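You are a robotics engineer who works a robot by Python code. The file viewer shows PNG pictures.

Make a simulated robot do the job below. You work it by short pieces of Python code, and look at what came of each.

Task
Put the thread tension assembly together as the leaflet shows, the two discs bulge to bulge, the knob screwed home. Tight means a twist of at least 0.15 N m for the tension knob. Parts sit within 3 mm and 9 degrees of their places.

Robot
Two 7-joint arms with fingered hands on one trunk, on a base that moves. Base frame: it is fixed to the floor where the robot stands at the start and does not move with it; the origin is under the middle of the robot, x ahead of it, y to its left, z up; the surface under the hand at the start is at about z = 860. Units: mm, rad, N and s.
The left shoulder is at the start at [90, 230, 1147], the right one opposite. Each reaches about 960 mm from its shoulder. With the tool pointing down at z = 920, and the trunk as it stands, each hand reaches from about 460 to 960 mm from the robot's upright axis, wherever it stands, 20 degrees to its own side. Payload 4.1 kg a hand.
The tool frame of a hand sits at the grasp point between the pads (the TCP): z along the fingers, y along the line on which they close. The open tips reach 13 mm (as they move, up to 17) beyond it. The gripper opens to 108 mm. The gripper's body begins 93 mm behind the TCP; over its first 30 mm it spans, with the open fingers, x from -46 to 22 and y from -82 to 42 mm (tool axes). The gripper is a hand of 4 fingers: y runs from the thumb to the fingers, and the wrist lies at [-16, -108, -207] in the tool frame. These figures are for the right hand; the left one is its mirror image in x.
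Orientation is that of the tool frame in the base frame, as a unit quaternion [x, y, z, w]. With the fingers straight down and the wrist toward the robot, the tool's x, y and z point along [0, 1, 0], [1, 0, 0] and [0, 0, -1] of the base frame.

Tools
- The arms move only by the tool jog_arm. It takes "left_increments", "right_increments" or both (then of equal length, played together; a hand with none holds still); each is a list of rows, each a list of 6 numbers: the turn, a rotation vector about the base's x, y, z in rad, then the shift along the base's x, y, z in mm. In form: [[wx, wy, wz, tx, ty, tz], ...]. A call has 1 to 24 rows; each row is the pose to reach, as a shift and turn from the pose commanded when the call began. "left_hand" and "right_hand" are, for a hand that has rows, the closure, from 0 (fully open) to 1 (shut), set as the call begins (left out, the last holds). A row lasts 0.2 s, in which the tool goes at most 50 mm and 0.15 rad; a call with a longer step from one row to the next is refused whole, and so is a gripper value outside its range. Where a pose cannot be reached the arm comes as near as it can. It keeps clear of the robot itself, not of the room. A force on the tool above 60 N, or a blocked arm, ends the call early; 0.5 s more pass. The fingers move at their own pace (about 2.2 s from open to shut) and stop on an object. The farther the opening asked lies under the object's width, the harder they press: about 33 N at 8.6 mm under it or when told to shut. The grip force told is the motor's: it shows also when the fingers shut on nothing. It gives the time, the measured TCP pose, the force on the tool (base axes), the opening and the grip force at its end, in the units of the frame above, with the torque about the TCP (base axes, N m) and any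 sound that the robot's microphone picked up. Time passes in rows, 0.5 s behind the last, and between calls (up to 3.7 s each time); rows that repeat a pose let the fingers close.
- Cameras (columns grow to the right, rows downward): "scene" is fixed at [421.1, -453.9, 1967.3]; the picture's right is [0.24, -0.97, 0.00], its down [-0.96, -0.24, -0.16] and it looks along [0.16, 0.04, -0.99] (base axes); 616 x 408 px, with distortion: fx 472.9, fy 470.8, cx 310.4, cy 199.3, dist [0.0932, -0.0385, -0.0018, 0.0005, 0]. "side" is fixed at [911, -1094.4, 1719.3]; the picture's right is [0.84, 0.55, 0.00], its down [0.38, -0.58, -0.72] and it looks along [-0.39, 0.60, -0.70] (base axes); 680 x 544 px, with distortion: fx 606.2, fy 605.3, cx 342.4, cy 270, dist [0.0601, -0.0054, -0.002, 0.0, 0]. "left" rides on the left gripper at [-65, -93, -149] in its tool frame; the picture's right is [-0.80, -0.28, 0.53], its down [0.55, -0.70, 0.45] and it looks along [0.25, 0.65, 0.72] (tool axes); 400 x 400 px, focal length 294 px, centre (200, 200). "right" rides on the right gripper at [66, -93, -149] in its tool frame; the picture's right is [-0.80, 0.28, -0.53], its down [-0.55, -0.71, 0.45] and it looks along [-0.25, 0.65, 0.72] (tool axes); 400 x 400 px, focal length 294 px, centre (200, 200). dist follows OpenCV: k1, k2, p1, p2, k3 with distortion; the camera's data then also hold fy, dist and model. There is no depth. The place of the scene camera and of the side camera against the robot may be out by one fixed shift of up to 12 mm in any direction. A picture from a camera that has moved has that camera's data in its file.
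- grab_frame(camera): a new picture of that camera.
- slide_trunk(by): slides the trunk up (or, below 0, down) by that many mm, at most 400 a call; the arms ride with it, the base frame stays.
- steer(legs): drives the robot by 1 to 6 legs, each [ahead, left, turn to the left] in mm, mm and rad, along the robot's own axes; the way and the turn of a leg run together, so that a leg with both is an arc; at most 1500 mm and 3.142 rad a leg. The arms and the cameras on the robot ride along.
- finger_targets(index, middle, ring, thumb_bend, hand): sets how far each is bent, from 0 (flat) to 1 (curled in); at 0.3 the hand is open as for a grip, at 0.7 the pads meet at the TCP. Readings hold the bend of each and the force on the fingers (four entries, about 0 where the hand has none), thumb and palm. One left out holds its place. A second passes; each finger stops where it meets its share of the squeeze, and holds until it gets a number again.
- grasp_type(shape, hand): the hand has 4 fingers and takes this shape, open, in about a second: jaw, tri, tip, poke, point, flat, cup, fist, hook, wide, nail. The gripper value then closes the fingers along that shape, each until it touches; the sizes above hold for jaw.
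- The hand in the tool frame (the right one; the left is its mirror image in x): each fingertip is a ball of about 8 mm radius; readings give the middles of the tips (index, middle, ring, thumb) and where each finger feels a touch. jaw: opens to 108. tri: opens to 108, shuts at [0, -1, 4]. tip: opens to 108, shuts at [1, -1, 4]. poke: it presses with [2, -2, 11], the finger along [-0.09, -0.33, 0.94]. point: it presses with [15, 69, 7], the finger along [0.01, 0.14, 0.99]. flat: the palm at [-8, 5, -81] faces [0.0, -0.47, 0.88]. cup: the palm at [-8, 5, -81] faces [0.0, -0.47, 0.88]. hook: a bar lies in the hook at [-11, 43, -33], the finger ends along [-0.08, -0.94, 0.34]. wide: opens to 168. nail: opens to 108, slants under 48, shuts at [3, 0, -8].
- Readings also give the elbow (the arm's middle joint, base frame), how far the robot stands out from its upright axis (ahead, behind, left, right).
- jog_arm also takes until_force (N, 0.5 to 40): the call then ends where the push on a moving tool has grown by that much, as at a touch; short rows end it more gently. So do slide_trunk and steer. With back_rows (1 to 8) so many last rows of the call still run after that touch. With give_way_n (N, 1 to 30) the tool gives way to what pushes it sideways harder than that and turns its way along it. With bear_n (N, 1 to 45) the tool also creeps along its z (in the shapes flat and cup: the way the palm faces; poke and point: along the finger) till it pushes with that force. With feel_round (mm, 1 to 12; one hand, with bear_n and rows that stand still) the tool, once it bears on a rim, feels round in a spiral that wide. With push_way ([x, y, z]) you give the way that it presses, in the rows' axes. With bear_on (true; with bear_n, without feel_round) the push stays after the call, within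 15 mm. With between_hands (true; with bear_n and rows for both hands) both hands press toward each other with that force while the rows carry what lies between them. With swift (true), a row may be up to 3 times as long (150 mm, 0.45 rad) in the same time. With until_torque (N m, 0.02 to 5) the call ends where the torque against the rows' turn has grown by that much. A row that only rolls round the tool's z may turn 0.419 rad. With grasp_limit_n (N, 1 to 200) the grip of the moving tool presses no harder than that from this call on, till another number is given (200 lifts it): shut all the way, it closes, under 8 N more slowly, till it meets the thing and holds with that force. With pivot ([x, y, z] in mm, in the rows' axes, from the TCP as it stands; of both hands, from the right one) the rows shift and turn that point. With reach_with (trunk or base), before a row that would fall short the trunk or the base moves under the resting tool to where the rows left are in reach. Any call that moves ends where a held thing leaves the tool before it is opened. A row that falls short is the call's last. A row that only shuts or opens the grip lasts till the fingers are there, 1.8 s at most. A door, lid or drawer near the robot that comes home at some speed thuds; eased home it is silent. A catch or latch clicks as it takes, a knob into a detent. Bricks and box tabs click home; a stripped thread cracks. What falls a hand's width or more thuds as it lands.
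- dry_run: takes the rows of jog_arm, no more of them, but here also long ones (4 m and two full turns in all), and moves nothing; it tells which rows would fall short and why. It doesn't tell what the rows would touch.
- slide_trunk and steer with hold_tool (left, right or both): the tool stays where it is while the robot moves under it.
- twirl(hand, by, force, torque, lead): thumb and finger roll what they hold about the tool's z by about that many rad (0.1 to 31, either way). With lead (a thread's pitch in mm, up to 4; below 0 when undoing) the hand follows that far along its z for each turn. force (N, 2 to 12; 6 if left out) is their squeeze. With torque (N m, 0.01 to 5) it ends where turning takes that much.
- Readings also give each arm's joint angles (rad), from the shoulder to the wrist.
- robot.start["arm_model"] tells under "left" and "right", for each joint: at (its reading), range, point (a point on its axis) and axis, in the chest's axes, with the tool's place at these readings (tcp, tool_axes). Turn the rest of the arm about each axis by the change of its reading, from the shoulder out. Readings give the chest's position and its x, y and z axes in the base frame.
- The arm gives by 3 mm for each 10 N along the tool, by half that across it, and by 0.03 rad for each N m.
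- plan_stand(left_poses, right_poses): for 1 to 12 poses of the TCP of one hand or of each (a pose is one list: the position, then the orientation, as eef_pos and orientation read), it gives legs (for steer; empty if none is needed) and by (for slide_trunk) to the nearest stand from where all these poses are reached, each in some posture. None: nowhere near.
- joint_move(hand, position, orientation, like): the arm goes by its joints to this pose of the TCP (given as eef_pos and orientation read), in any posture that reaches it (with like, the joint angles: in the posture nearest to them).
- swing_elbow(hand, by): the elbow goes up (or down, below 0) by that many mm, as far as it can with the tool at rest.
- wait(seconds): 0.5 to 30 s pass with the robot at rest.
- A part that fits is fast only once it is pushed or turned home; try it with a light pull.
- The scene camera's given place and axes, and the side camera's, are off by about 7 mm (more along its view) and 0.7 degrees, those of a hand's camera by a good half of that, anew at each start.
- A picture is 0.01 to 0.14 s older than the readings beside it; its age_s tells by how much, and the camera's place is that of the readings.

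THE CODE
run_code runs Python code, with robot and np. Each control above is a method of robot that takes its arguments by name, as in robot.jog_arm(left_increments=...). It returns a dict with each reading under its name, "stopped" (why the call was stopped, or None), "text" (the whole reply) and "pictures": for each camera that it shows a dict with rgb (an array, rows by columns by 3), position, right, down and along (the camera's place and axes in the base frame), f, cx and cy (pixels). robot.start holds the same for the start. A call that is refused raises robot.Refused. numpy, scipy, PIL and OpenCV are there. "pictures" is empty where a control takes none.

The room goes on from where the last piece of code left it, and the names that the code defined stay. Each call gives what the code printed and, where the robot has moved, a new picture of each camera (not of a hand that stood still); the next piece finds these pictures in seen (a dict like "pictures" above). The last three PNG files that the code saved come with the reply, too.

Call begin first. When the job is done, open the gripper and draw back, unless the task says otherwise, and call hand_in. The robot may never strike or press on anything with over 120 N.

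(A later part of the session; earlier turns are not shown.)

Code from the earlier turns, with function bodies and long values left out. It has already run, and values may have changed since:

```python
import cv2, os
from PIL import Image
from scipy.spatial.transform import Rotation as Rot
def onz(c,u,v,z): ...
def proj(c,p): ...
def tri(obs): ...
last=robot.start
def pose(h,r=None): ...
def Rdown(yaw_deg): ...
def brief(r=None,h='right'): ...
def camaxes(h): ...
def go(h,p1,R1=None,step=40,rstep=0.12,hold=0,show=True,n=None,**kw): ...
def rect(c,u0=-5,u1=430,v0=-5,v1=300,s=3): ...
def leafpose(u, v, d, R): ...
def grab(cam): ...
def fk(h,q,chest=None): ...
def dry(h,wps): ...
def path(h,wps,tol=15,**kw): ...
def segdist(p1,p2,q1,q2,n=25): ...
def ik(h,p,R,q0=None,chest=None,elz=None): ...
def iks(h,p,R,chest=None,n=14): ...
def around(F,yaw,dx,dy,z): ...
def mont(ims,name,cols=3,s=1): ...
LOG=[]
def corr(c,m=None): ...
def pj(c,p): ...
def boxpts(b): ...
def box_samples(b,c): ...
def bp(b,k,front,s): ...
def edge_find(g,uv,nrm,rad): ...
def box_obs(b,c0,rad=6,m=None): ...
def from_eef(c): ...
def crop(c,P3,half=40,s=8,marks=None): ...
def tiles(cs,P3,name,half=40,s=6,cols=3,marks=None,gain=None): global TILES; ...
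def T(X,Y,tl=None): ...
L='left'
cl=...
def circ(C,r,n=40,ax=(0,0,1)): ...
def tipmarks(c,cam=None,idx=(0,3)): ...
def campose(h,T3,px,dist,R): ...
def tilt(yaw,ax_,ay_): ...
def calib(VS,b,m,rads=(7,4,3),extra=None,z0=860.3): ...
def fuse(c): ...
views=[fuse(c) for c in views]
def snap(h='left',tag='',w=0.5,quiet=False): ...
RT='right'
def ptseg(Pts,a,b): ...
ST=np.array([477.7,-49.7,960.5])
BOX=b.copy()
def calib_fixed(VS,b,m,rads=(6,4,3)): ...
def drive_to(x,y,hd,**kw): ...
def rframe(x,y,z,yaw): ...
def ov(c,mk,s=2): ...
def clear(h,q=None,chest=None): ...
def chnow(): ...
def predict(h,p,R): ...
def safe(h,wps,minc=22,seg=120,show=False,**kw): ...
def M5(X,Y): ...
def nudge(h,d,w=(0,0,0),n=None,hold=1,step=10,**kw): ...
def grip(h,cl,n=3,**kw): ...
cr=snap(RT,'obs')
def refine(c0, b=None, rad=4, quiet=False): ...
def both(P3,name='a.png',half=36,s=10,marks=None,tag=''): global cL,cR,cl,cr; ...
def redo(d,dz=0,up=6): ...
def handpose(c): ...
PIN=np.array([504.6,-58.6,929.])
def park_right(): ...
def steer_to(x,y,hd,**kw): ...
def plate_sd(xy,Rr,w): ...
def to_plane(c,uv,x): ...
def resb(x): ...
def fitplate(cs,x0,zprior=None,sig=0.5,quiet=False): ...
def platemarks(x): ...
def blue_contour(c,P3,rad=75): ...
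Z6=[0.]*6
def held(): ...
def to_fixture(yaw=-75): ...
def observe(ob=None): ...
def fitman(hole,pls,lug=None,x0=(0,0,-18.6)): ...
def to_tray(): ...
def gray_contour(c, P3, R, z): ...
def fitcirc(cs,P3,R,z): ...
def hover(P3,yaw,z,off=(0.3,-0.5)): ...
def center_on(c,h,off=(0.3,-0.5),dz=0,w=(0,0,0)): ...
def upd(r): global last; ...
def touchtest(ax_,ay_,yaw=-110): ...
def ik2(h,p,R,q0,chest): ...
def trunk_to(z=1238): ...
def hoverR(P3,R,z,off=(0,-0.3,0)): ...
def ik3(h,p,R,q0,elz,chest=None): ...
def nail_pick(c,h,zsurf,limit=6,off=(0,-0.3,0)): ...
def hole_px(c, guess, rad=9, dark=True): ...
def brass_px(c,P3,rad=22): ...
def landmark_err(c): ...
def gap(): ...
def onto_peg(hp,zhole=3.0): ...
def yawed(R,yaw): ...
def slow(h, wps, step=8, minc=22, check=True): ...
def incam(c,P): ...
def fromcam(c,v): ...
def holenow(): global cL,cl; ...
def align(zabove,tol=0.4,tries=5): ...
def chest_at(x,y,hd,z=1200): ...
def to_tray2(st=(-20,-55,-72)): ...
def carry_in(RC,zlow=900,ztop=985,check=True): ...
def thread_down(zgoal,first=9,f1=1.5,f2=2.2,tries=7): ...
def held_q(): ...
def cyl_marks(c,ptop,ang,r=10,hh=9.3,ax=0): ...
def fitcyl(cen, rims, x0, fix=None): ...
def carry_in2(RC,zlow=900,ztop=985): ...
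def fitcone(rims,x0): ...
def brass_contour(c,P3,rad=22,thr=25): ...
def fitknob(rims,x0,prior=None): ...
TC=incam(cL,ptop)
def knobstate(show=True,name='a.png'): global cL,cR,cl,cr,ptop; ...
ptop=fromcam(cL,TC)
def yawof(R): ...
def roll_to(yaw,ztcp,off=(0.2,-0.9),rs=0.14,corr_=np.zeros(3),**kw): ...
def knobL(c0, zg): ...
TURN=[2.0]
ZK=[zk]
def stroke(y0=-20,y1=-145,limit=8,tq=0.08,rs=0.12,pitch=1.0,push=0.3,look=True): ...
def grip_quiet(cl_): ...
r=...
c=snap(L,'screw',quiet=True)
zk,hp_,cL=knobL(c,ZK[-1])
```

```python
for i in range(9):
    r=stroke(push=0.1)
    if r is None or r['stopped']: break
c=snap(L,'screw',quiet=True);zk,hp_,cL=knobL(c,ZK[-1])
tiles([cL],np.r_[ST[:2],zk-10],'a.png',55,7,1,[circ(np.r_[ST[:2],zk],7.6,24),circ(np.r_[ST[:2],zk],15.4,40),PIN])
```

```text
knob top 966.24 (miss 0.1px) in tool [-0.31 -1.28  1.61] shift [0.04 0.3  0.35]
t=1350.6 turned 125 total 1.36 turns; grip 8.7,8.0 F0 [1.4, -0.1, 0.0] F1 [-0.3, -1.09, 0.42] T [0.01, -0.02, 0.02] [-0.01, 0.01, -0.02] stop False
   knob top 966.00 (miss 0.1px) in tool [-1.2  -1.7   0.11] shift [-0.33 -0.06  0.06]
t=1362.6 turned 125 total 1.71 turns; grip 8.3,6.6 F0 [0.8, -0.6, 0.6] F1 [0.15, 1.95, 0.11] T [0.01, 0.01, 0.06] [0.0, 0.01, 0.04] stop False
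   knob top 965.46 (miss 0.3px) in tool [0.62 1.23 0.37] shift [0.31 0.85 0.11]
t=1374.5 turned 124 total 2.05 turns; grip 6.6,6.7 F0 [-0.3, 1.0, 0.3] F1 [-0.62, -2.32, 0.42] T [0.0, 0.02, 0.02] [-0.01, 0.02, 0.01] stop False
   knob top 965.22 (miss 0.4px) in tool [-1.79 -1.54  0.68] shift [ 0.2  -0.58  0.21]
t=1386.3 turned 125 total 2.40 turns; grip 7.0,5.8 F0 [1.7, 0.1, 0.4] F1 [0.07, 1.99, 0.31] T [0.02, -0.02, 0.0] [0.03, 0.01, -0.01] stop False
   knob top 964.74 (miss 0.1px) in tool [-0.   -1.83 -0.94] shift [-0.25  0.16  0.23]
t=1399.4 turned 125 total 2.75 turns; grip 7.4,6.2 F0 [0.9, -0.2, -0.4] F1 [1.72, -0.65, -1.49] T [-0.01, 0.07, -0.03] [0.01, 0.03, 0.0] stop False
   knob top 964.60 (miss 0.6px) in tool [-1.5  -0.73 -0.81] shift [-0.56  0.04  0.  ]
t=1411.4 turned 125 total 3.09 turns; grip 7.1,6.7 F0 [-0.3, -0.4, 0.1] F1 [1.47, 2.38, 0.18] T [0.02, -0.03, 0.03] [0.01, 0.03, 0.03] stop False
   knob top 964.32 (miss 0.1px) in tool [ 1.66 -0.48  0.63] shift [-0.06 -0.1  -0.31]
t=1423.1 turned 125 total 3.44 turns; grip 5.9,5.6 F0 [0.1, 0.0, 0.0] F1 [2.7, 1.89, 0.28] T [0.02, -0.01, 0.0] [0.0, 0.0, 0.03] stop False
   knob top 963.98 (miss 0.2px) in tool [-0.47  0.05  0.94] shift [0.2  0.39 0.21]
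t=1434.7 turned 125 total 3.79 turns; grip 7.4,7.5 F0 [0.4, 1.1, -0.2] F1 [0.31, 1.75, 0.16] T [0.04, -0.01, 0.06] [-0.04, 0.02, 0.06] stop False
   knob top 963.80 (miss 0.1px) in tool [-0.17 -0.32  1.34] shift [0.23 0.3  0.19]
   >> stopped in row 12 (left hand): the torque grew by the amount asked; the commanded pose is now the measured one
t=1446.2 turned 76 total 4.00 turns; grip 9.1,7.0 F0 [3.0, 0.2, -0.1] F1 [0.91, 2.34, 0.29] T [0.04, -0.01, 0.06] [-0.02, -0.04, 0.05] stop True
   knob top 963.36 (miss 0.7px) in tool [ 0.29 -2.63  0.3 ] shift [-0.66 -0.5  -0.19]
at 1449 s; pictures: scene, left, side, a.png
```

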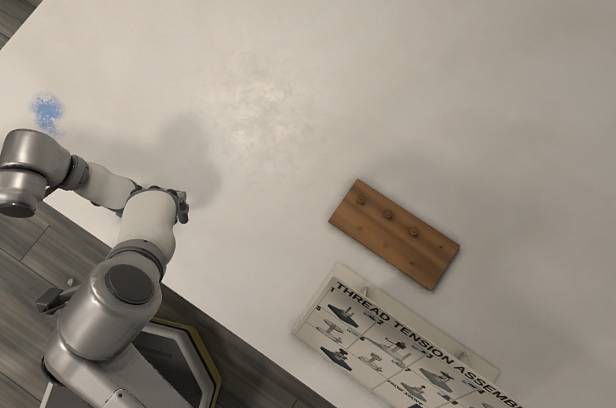

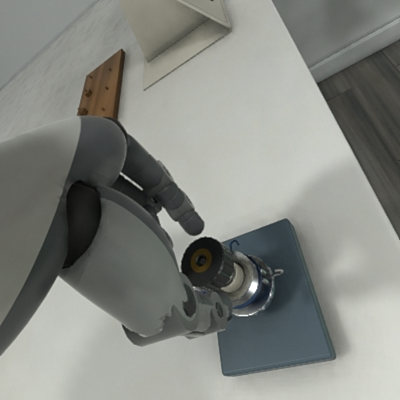

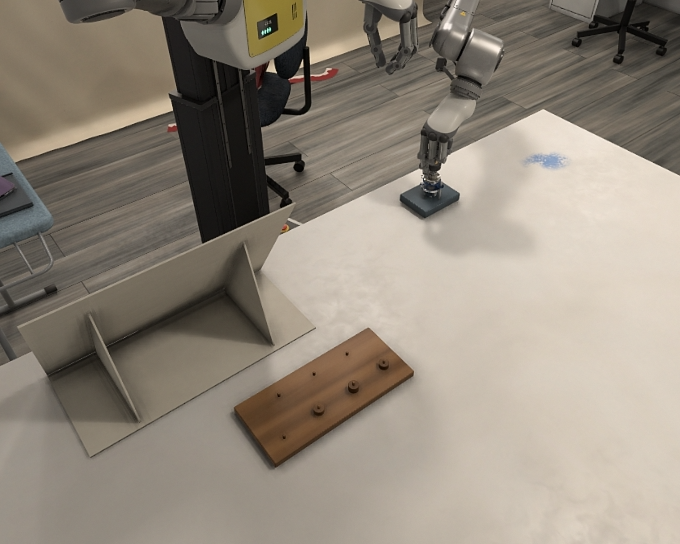

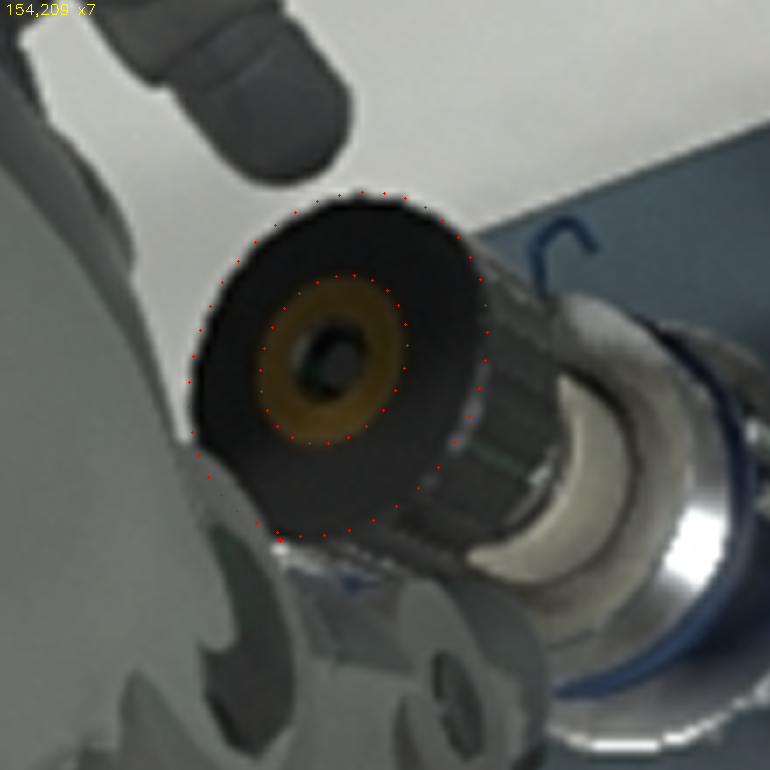

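```python
def tz(n=5,h=L):
    v=[];f=[]
    for i in range(n):
        r=upd(robot.wait(seconds=0.5));v.append(r[h+'_torque']);f.append(r[h+'_mean force'])
    return np.round(np.mean(v,0),3),np.round(np.mean(f,0),1)
def regrip(y0,limit):
    r=roll_to(y0,ZK[-1]-0.8,rs=0.16)
    c=snap(L,'screw',quiet=True);z,hp_,_=knobL(c,ZK[-1]);ZK.append(z)
    d=(ST*[1,1,0]-c['R'].apply([0.2,-0.9,0])-hp_)*[1,1,0]
    nudge(L,d*(np.linalg.norm(d)>0.7),n=1,hold=1);print('   free',tz(4)[0].tolist())
    grip(L,1.0,n=5,grasp_limit_n=limit);print('   gripped',[a.tolist() for a in tz(3)])
def turn_step(deg,tq=None,n=None):
    p,R=pose(L);ya=yawof(R);w=np.array([0,0,-np.radians(deg)])
    kw=dict(until_torque=tq) if tq else {}
    r=nudge(L,[0,0,-deg/360],w=w,n=n or int(max(2,abs(deg)/2.5)),hold=0,pivot=list(R.apply([0.2,-0.9,0])),**kw)
    T_,F_=tz(4);yb=yawof(pose(L)[1]);TURN.append(np.radians(ya-yb))
    print(f"   yaw {yb:.1f} total {sum(TURN)/2/np.pi:.2f} stop {bool(r['stopped'])} Tz end {r['left_torque'][2]} mean T {T_.tolist()} F {F_.tolist()} ff {last['left_finger forces'][0]},{last['left_finger forces'][4]} touch {last['left_touch'][0]} {last['left_touch'][3]}");return r,T_[2]
regrip(-40,14)
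for i in range(4):
    r,t_=turn_step(15,tq=0.1)
    if t_>0.09: break
c=snap(L,'screw',quiet=True);zk,hp_,cL=knobL(c,ZK[-1])
```

```text
knob top 963.42 (miss 0.1px) in tool [-0.12 -1.08  0.92] shift [0.28 0.   0.51]
   free [0.015, 0.0, -0.005]
   grip 1.0 open 25.5 gf 14.2 ff [12.6, 0.0, 0.0, 0.0, 12.4, 0.0] tips [-0.6, 18.8, 3.8] [0.8, -21.7, 2.1] F [1.4, 0.5, -0.7]
   gripped [[0.013, 0.007, 0.053], [0.8, 0.7, -0.0]]
   yaw -54.8 total 4.04 stop False Tz end 0.14 mean T [0.005, 0.003, 0.072] F [0.3, 1.2, 2.0] ff 12.3,12.9 touch [-0.5, 14.5, 3.2] [2.5, -15.8, 3.3]
   yaw -69.7 total 4.08 stop False Tz end 0.14 mean T [-0.028, -0.032, 0.135] F [1.7, 0.6, 1.6] ff 13.1,12.8 touch [-1.5, 15.3, 4.7] [1.9, -16.2, 3.1]
   knob top 963.54 (miss 0.1px) in tool [ 0.04 -1.12  0.25] shift [-0.26 -0.1  -0.28]
at 1466 s; pictures: scene, left, side
```

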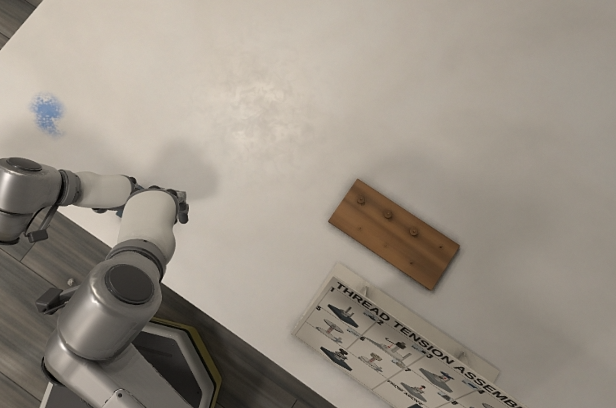

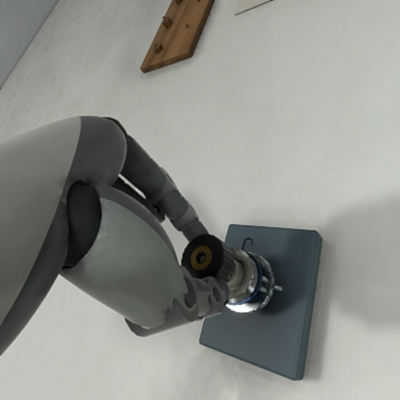

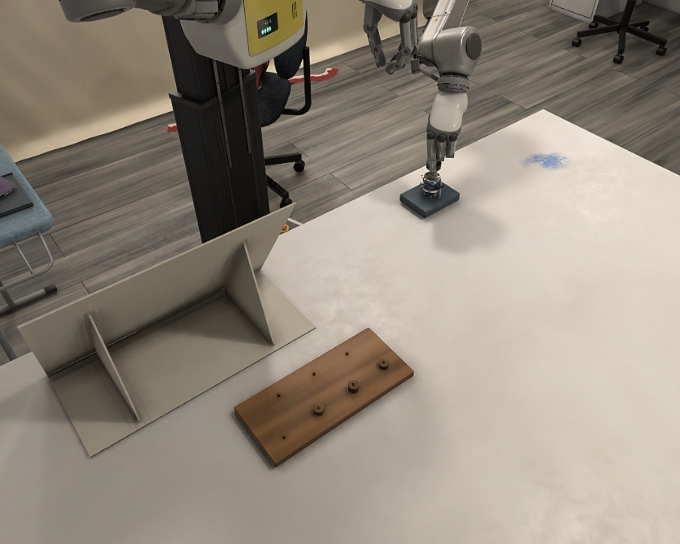

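```python
for i in range(5):
    r,t_=turn_step(7,tq=0.15)
    c=snap(L,'screw',quiet=True,w=0);zk,hp_,cL=knobL(c,ZK[-1])
    if t_>0.2 or np.linalg.norm(cL['position']-corr(c)['position'])>2: break
tiles([cL],np.r_[ST[:2],zk-25],'a.png',90,5,1,[circ(np.r_[ST[:2],zk],7.6,24),PIN,np.array(boxpts(BOX)[0])+[0,0,BOX[5]]])
```

```text
yaw -76.7 total 4.10 stop False Tz end 0.11 mean T [-0.025, -0.008, 0.108] F [0.8, 1.0, 1.9] ff 12.8,13.4 touch [-1.2, 14.2, 4.0] [2.1, -16.1, 3.3]
   knob top 963.44 (miss 0.0px) in tool [-0.16 -1.38 -0.05] shift [ 0.27 -0.06 -0.26]
   yaw -83.9 total 4.12 stop False Tz end 0.1 mean T [-0.025, -0.035, 0.118] F [2.7, 0.9, 0.7] ff 12.6,12.9 touch [-1.1, 13.6, 4.6] [2.2, -16.4, 3.4]
   knob top 963.30 (miss 0.1px) in tool [ 0.3  -1.69  0.09] shift [ 0.63 -0.17 -0.63]
   yaw -90.5 total 4.14 stop False Tz end 0.14 mean T [-0.03, -0.028, 0.122] F [2.5, 0.6, 0.7] ff 12.3,12.4 touch [-1.0, 14.3, 4.1] [2.2, -15.9, 3.3]
   knob top 963.48 (miss 0.0px) in tool [ 0.29 -1.71  0.09] shift [ 0.92 -0.62 -0.38]
   yaw -97.6 total 4.16 stop False Tz end 0.15 mean T [-0.008, 0.002, 0.148] F [0.4, 0.5, 0.2] ff 12.7,13.2 touch [-0.9, 15.1, 4.2] [2.1, -16.4, 1.7]
   knob top 963.34 (miss 0.1px) in tool [-0.09 -1.63 -0.02] shift [ 0.72  0.19 -0.31]
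   yaw -104.8 total 4.18 stop False Tz end 0.13 mean T [-0.008, 0.015, 0.15] F [0.6, 0.5, 0.0] ff 12.5,12.9 touch [-0.7, 14.0, 4.3] [2.3, -16.0, 2.8]
   knob top 963.46 (miss 0.0px) in tool [ 0.05 -1.72  0.24] shift [ 0.79 -0.5  -0.38]
at 1480 s; pictures: scene, left, side, a.png
```

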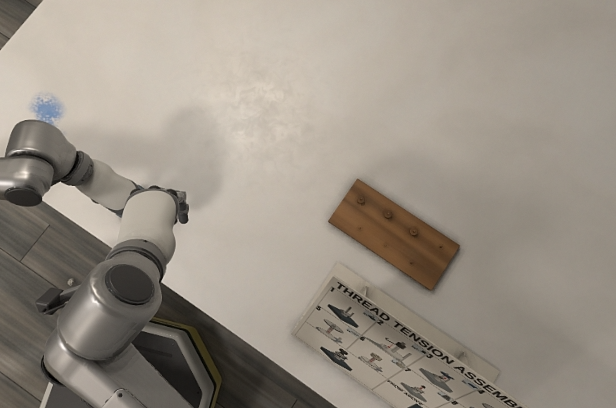

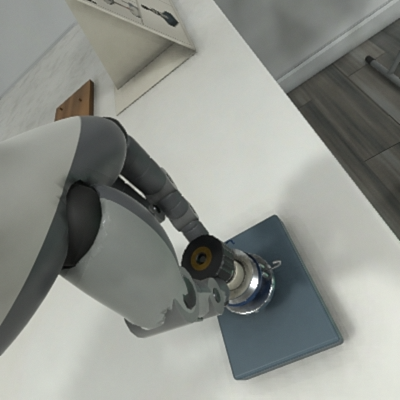

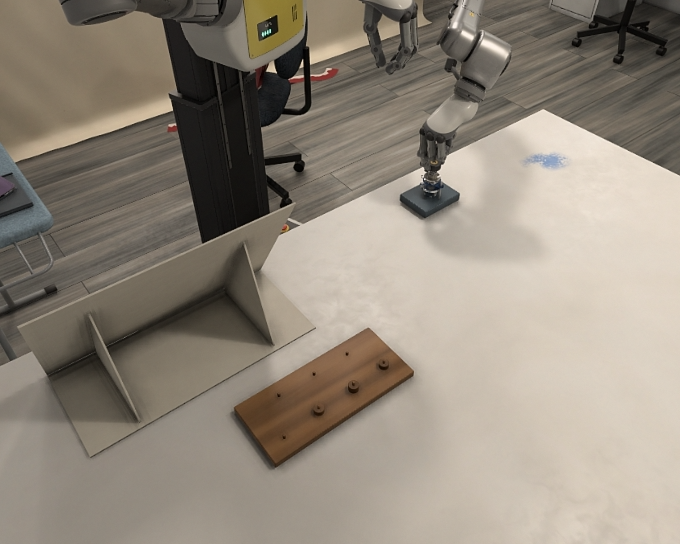

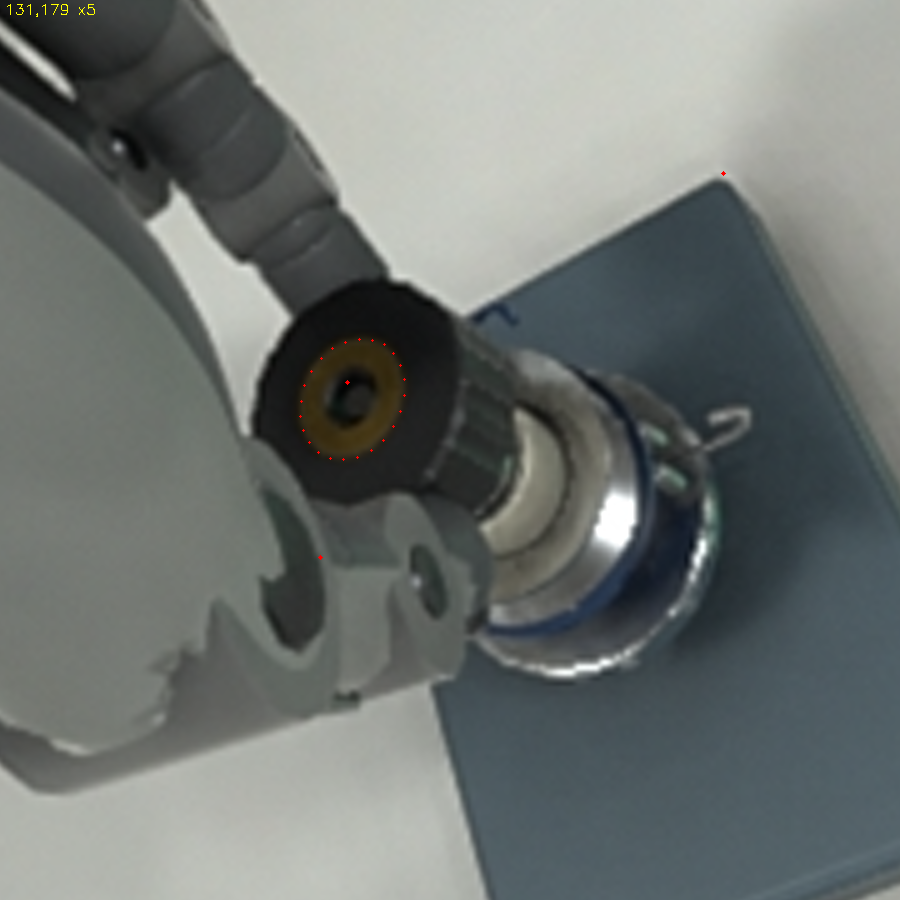

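```python
vs=[v for v in views if v['hand']=='left'][-6:]
def enh(im,g=0.55): return (255*(im/255.)**g).astype(np.uint8)
mont([enh(crop(v,v['tcp']+[0,0,-6],34,7)) for v in vs],'a.png',3)
```

```text
at 1480 s; pictures: a.png
```

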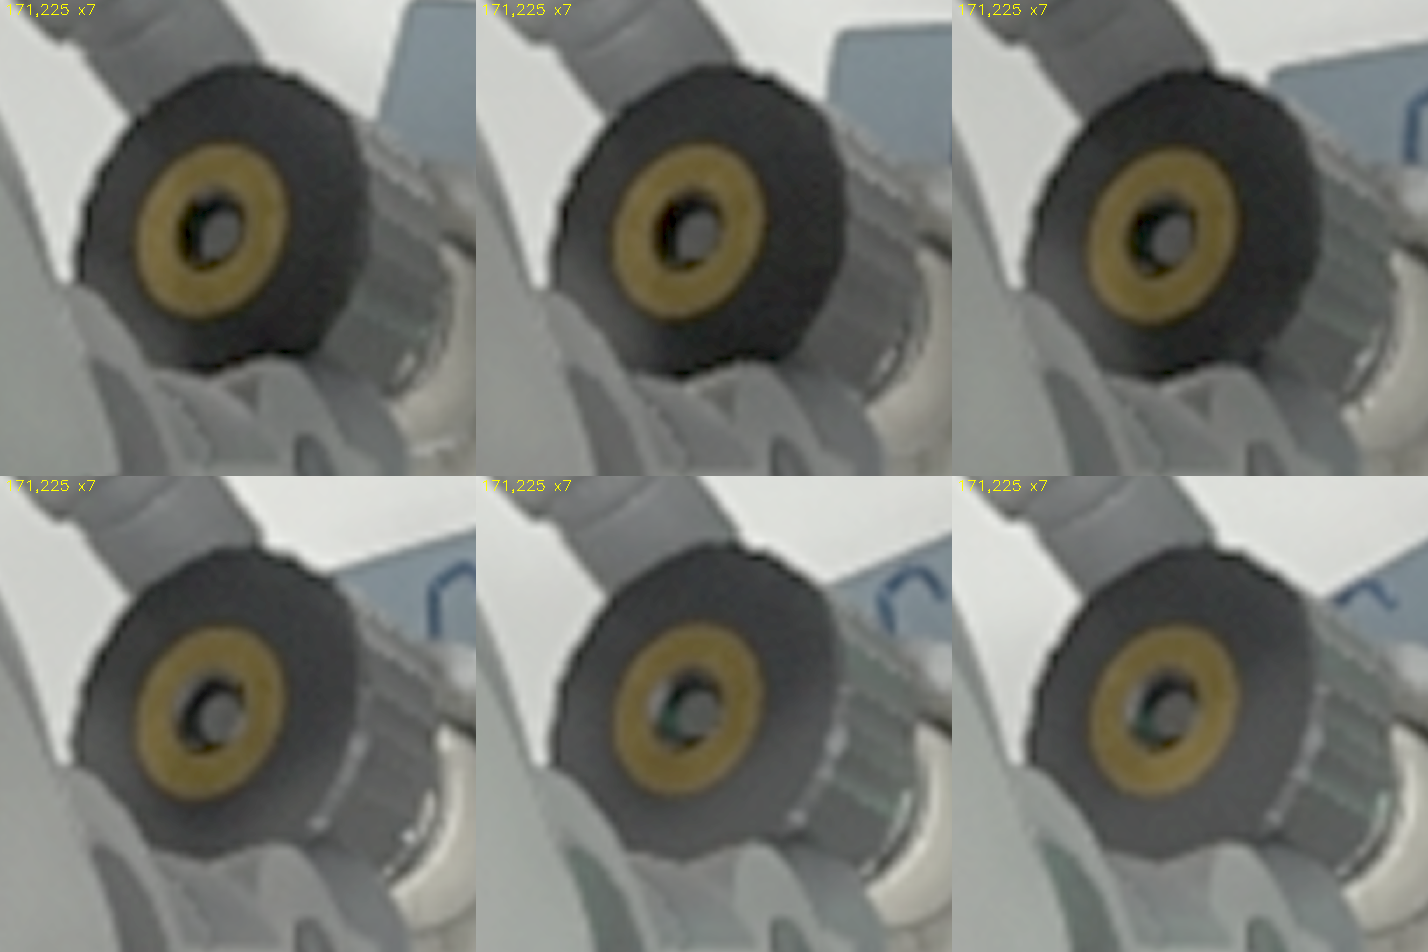

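```python
def boxrot(c0):
    c=refine(c0,quiet=True);c1=corr(c0)
    A0=np.array([c1['right'],c1['down'],c1['along']]);A1=np.array([c['right'],c['down'],c['along']])
    return np.round(np.degrees(Rot.from_matrix(A1.T@A0).as_rotvec()),2)
grip_quiet(0.6)
regrip(-35,18)
for i in range(7):
    r,t_=turn_step(10,tq=0.2)
    c=snap(L,'screw',quiet=True,w=0);zk,hp_,cL=knobL(c,ZK[-1]);print('   rot',boxrot(c))
    if t_>0.205 or np.linalg.norm(cL['position']-corr(c)['position'])>2: break
vs=[v for v in views if v['hand']=='left'][-3:]
mont([enh(crop(v,v['tcp']+[0,0,-20],78,3,[np.array(boxpts(BOX)[0])+[0,0,BOX[5]]])) for v in vs],'a.png',3)
```

```text
knob top 963.36 (miss 0.2px) in tool [-1.29 -1.72 -1.9 ] shift [-0.13  0.15 -0.06]
   free [-0.002, 0.002, 0.015]
   grip 1.0 open 24.4 gf 17.9 ff [18.0, 0.0, 0.0, 0.0, 16.4, 0.0] tips [-0.4, 19.9, 4.3] [0.9, -20.2, 3.2] F [2.0, -0.5, -0.1]
   gripped [[-0.007, -0.013, -0.02], [1.4, -0.5, 0.0]]
   yaw -44.5 total 4.21 stop False Tz end 0.15 mean T [0.003, -0.015, 0.125] F [-0.8, 3.2, -0.1] ff 15.0,17.8 touch [-0.2, 14.7, 4.3] [0.8, -15.0, 3.2]
   knob top 962.98 (miss 0.8px) in tool [-1.01 -0.96 -3.33] shift [-0.3   1.3  -0.73]
   rot [ 0.02  0.01 -0.02]
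   yaw -54.5 total 4.23 stop False Tz end 0.16 mean T [-0.008, -0.01, 0.153] F [-0.7, 1.8, 0.0] ff 15.4,17.3 touch [0.5, 14.9, 4.2] [1.2, -14.8, 2.6]
   knob top 963.72 (miss 0.1px) in tool [-0.61 -0.89 -2.41] shift [-0.69 -0.04  0.29]
   rot [-0.    0.02  0.  ]
   yaw -64.6 total 4.26 stop False Tz end 0.17 mean T [0.003, -0.008, 0.155] F [-0.2, 2.4, 0.0] ff 15.5,17.4 touch [0.5, 15.3, 3.9] [0.9, -15.5, 2.3]
   knob top 963.64 (miss 0.1px) in tool [-0.46 -0.91 -2.19] shift [ 0.12 -0.01  0.12]
   rot [-0.04  0.02  0.12]
   yaw -74.8 total 4.29 stop False Tz end 0.15 mean T [-0.02, -0.005, 0.165] F [-1.5, 2.8, 0.1] ff 15.0,18.1 touch [-0.5, 15.2, 3.6] [0.6, -15.7, 3.2]
   knob top 963.20 (miss 0.4px) in tool [-0.91 -1.16 -2.29] shift [ 0.23 -0.72 -0.5 ]
   rot [-0.09  0.07  0.2 ]
   yaw -84.7 total 4.32 stop False Tz end 0.19 mean T [-0.04, -0.01, 0.178] F [4.7, 1.4, -0.1] ff 15.4,15.7 touch [-0.5, 14.6, 5.6] [1.9, -15.2, 1.9]
   knob top 963.32 (miss 0.6px) in tool [-0.93 -0.72 -2.13] shift [-0.05 -0.67 -0.45]
   rot [-0.1   0.17  0.26]
   yaw -94.4 total 4.34 stop False Tz end 0.29 mean T [-0.045, -0.005, 0.258] F [4.3, 1.5, -0.9] ff 17.1,17.9 touch [-0.9, 14.5, 3.7] [0.6, -14.6, 2.6]
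   knob top 963.36 (miss 1.8px) in tool [-1.53 -0.49 -2.19] shift [0.7  0.22 0.17]
   rot [-0.17  0.6   0.88]
at 1512 s; pictures: scene, left, side, a.png
```

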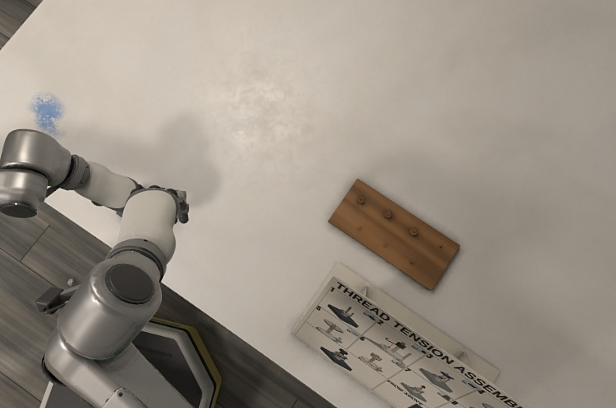

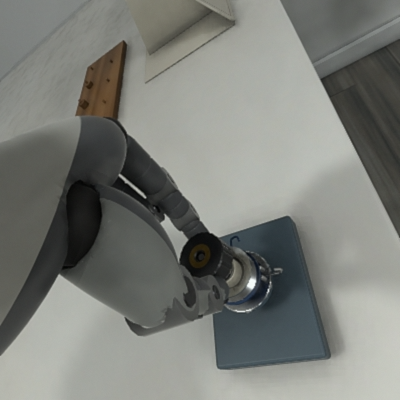

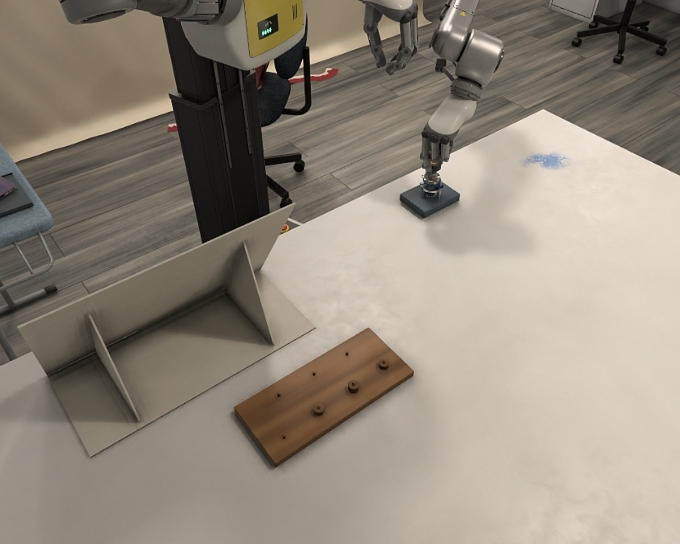

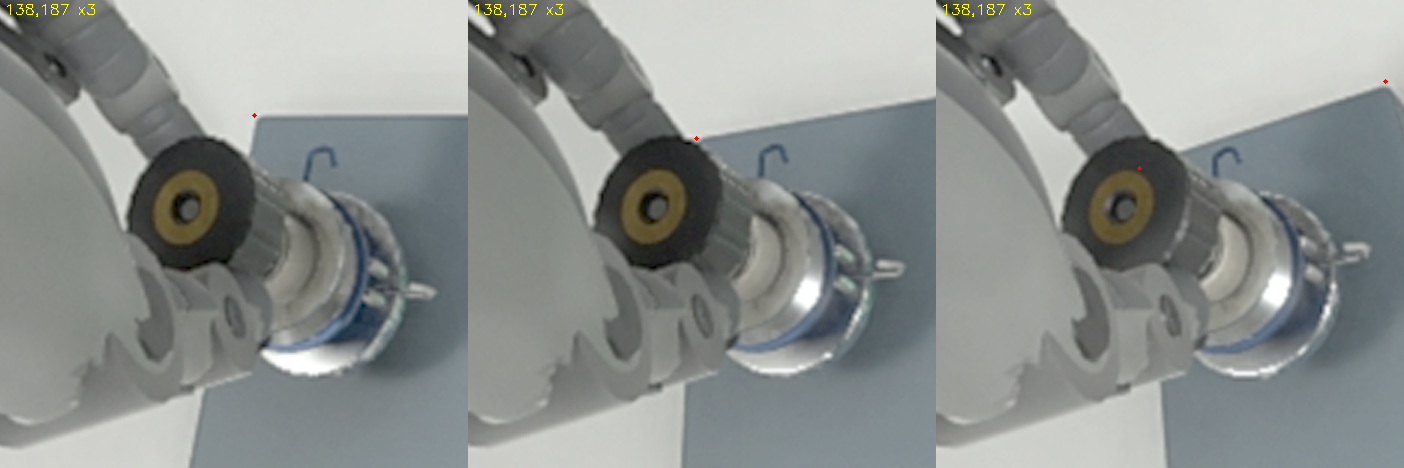

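```python
print([l for t in LOG[-60:] for l in t.split('\n') if 'sound' in l or 'heard' in l or 'crack' in l or 'click' in l])
grip(L,0.55,n=4)
r=nudge(L,[0,0,35],step=5,hold=0,until_force=3);print(r['stopped'])
safe(L,[([510,-10,1000],Rdown(-85))],step=12)
observe()
both(ST-[0,0,28],half=60,s=6)
print(boxrot(cl),boxrot(cr))
```

```text
[]
   grip 0.55 open 48.8 gf 0.0 ff [0.0, 0.0, 0.0, 0.0, 0.0, 0.0] tips [0.2, 31.7, 4.6] [3.3, -33.3, 3.2] F [-0.5, 0.2, -0.5]
None
   clear 423.0 q [1.667, 0.637, -1.635, 1.625, 1.967, -0.623, -0.356]
observer True 182.0 [1.178, 1.241, -1.543, 2.354, 0.557, -1.107, 1.522]
tcp [511.31 -12.78 998.34] meanF [0.2, -0.22, -0.41] touch None
   refine left 46 edges, shift [ 0.7   0.95 -0.25] rms 0.43
   refine right 36 edges, shift [0.22 0.88 0.95] rms 0.56
[-0.18  0.5   0.81] [-0.34 -0.04  0.58]
at 1522 s; pictures: scene, right, left, side, a.png
```

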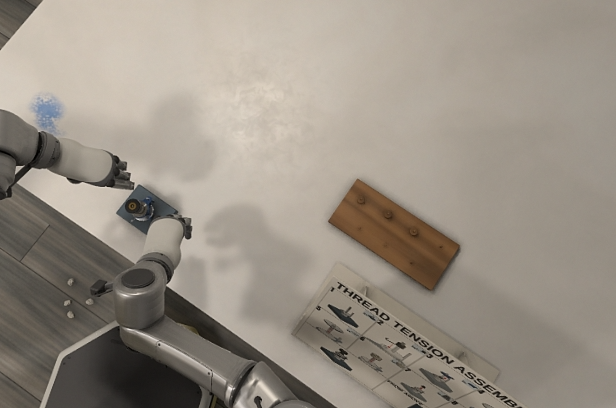

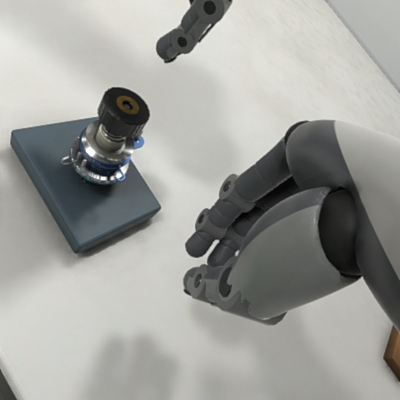

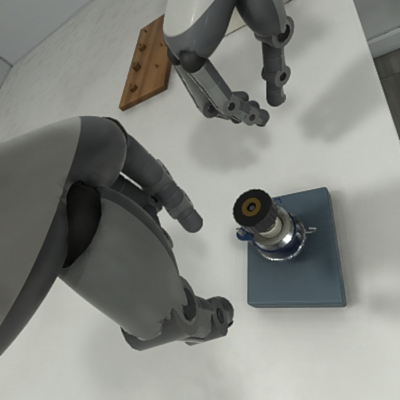

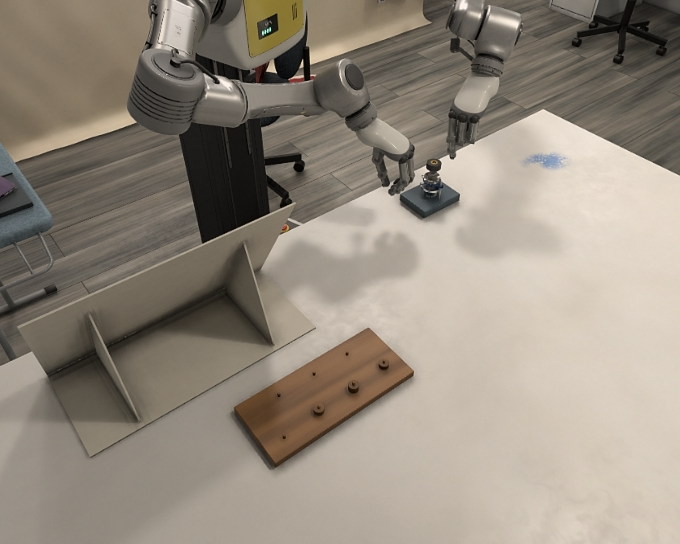

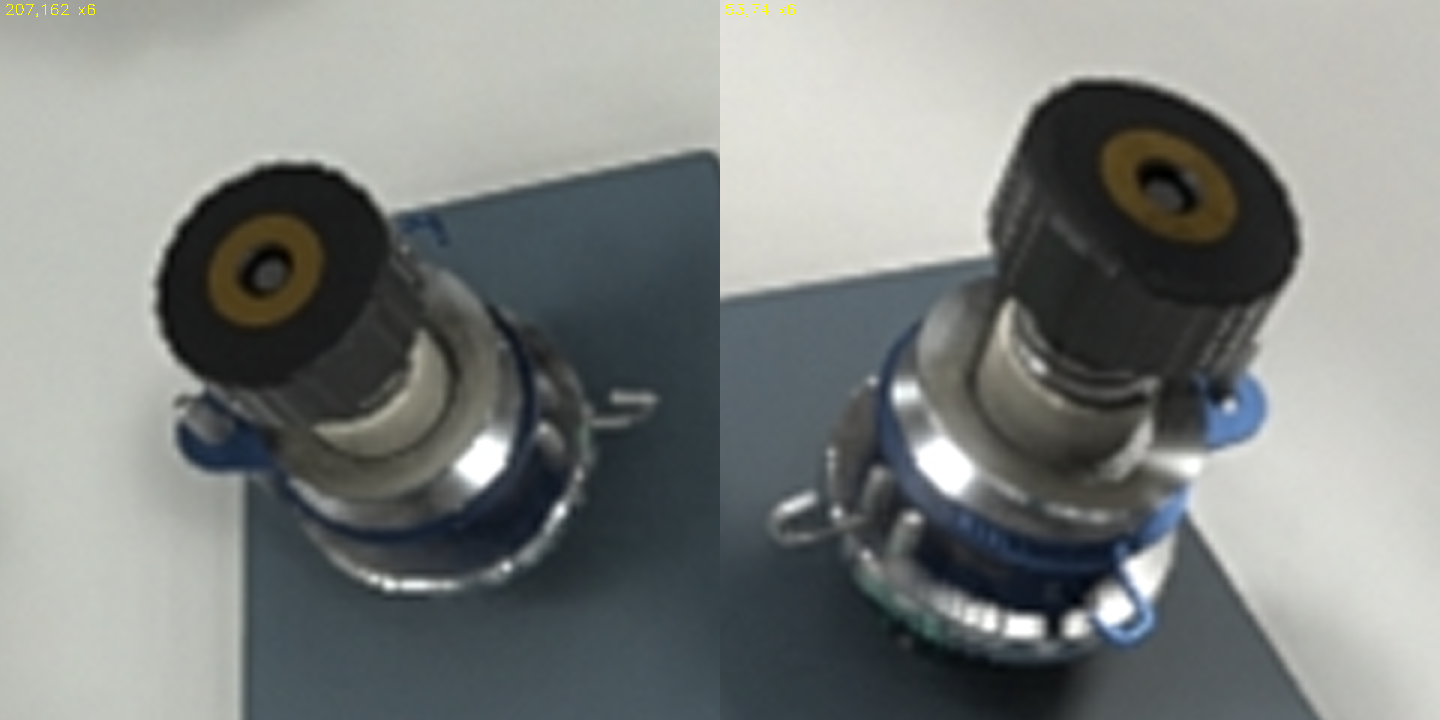

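```python
safe(L,[([560,40,1040],Rdown(-75))],step=20)
Rv=tilt(10,0,0);Rv=Rot.from_rotvec(np.radians(-18)*np.array([-np.sin(np.radians(25)),np.cos(np.radians(25)),0]))*Rv
tgt=np.array([440,-165,915.]);print('tool z',Rv.apply([0,0,1]),'cam',tgt+Rv.apply([66,-93,-149]),'wrist',tgt+Rv.apply([-16,-108,-207]),predict(RT,tgt,Rv))
dry(RT,[(tgt,Rv)])
s0=robot.start['pictures']['scene'];s1=robot.grab_frame(camera='scene')['pictures']['scene']
def sc(c): 
    im=c['rgb'][150:260,90:210];return cv2.resize(im,None,fx=6,fy=6,interpolation=cv2.INTER_CUBIC)
mont([sc(s0),sc(s1)],'b.png',2)
```

```text
clear 491.0 q [1.721, 0.728, -1.651, 1.567, 2.033, -0.651, -0.319]
tool z [ 0.28  0.13 -0.95] cam [ 298.45 -134.11 1034.23] wrist [ 283.26 -224.3  1078.35] (np.float64(154.0), np.float64(0.009690733110753122))
every row is in reach
right fingertips at the last pose, as now bent (base frame): [[450.0, -151.0, 915.0], [453.0, -169.0, 913.0], [456.0, -186.0, 916.0], [430.0, -162.0, 909.0]]
at 1524 s; pictures: scene, left, side, b.png
```

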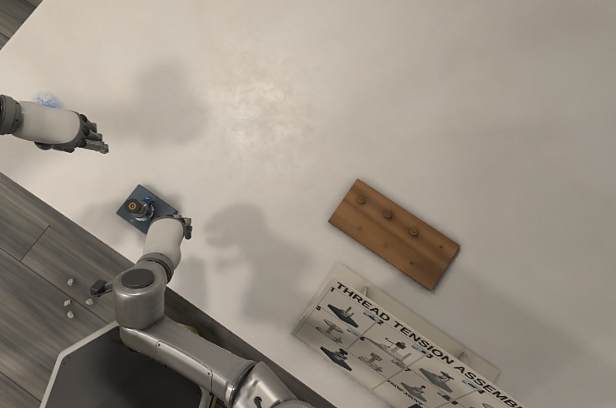

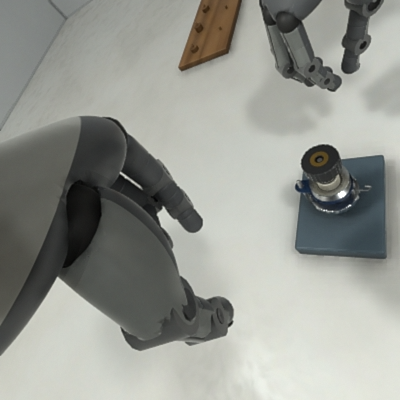

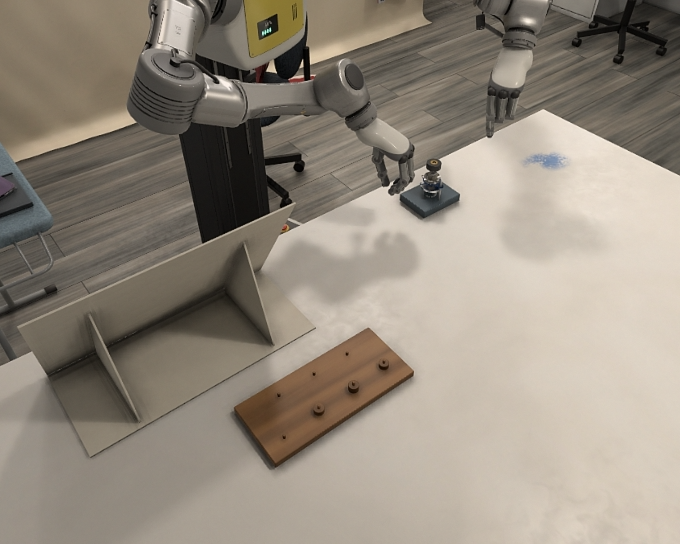

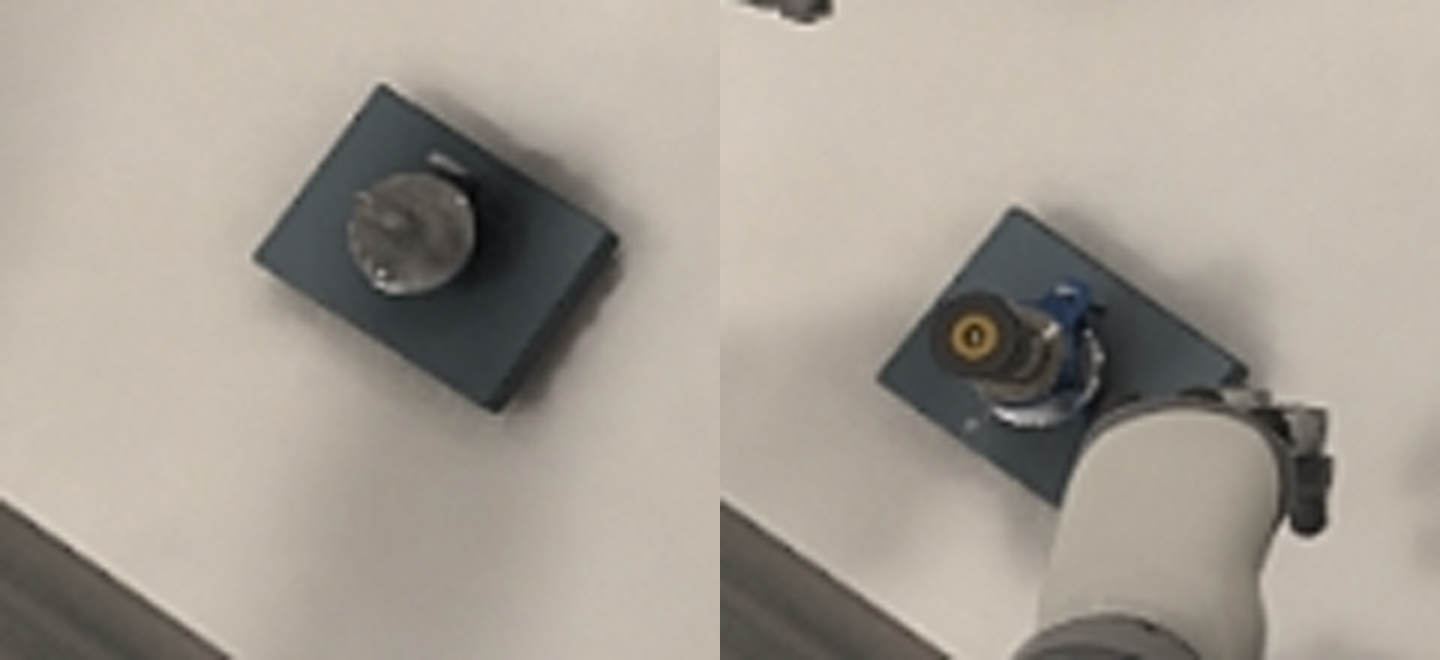

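```python
def sp(c,X,Y): return onz(c,90+(X+.5)/6-.5,150+(Y+.5)/6-.5,877.5)
for a,b in (((383,84),(1016-720,206)),((253,258),(876-720,378))):
    pa,pb_=sp(s0,*a),sp(s1,*b);print(pa,pb_,pa-pb_,np.linalg.norm(pa-pb_))
ok=safe(RT,[(tgt,Rv)],step=12,until_force=5)
cr=snap(RT,'side');cR=refine(cr)
def upright(c,P3,half=55,s=9,marks=None):
    im=crop(c,P3,half,s,marks);a,b=proj(corr(c),np.array([P3-[0,0,30],P3+[0,0,30]]));ang=np.degrees(np.arctan2(b[0]-a[0],a[1]-b[1]))
    M=cv2.getRotationMatrix2D((half*s,half*s),ang,1);return cv2.warpAffine(im,M,im.shape[:2])
Image.fromarray(enh(upright(cR,ST-[0,0,28]),0.8)).save('a.png')
```

```text
[588.79 -32.54 877.5 ] [533.97 -14.74 877.5 ] [ 54.81 -17.8    0.  ] 57.6321430713197
[510.34  -5.12 877.5 ] [456.72  15.85 877.5 ] [ 53.63 -20.98   0.  ] 57.583202811716866
   clear 155.0 q [0.819, 1.243, -1.456, 2.26, -0.094, -0.944, 1.745]
314 right side tcp [ 439.85 -162.11  913.73] reading-fused [ 0.15 -0.39  0.27]
   refine right 23 edges, shift [ 0.14  0.54 -0.3 ] rms 0.48
at 1527 s; pictures: scene, right, side, a.png
```

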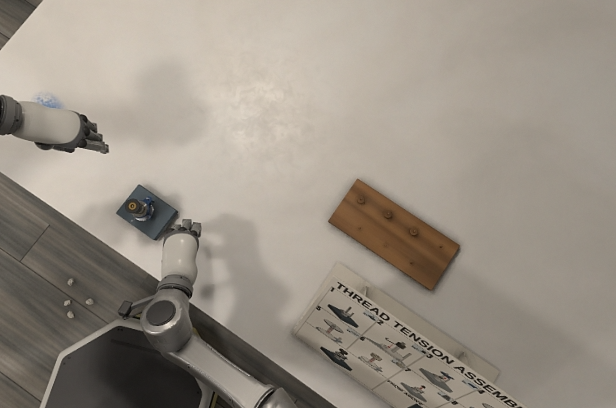

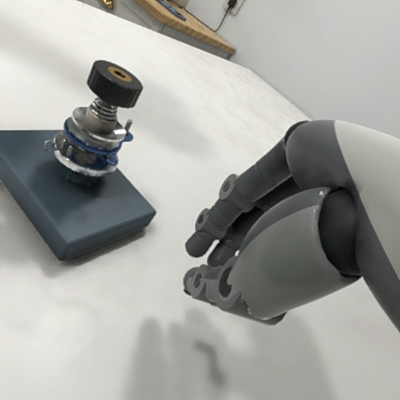

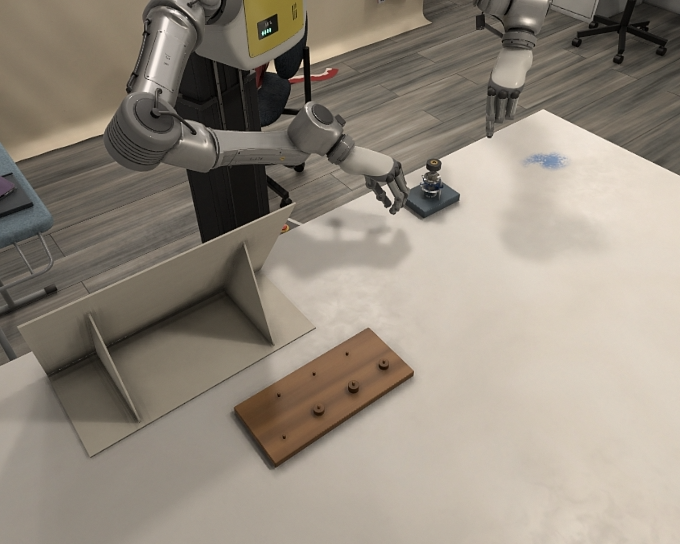

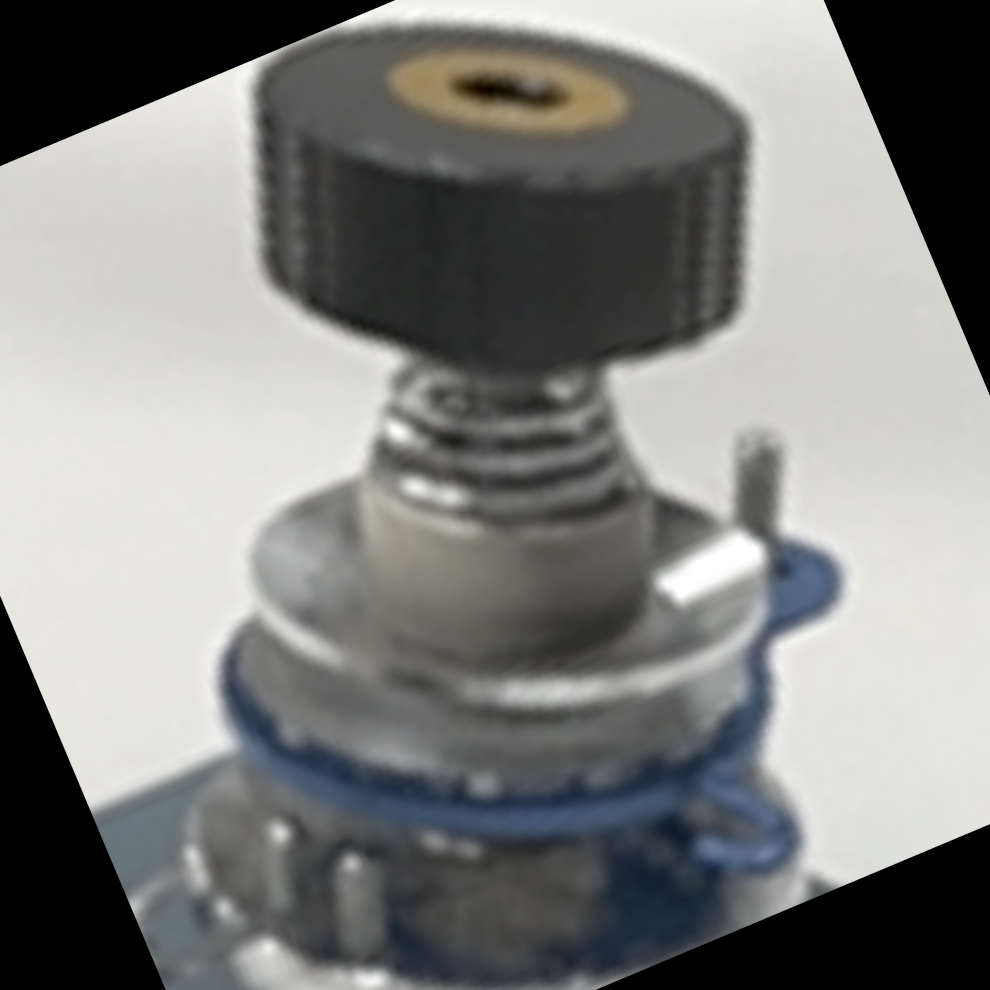

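```python
hook,res=tri([T(657,400),T(768,522)]);print('hook',hook,res,hook-ST,np.hypot(*(hook-ST)[:2]),np.degrees(np.arctan2(*(hook-ST)[[1,0]])))
safe(RT,[([434,-175,960],Rdown(10))],step=20);park_right()
upd(robot.grasp_type(shape='point',hand='left'));print(last['left_fingertips'],last['left_bend'])
U=np.array([np.cos(-0.335),np.sin(-0.335),0]);RP=Rdown(np.degrees(-0.335))*Rot.from_euler('x',-4,degrees=True)
tip=np.array(last['left_fingertips'][0]);print('tool z',RP.apply([0,0,1]))
C0=np.array([BOX[0],BOX[1],0])-U*(BOX[4]/2)
def tcp_for(s,z): return C0+U*s+[0,0,z]-RP.apply(tip)
print(tcp_for(-25,872),[np.round(tcp_for(-25,872)+RP.apply(t)) for t in last['left_fingertips']])
dry(L,[(tcp_for(-30,1010),RP),(tcp_for(-25,872),RP),(tcp_for(25,872),RP)])
```

```text
hook [446.49 -37.11 909.17] [0.2, 0.2] [-31.21  12.59 -51.33] 33.655260457551954 158.0362509614506
   clear 189.0 q [1.168, 1.297, -1.517, 2.349, 0.59, -1.063, 1.466]
right parked True [1.765, 1.55, -1.311, 2.243, 1.559, -1.182, 0.906]
[[-15.3, 72.8, -2.4], [11.6, -9.0, -54.7], [27.8, -11.5, -63.0], [-11.5, 37.3, -28.5]] [0.25, 0.96, 0.97, 0.95]
tool z [ 0.07 -0.02 -1.  ]
[351.38  10.44 864.53] [array([415., -28., 872.]), array([343.,  26., 918.]), array([346.,  42., 927.]), array([381., -12., 896.])]
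every row is in reach
left fingertips at the last pose, as now bent (base frame): [[463.0, -43.0, 875.0], [391.0, 10.0, 921.0], [394.0, 26.0, 930.0], [428.0, -26.0, 898.0]]
at 1533 s; pictures: scene, right, left, side
```

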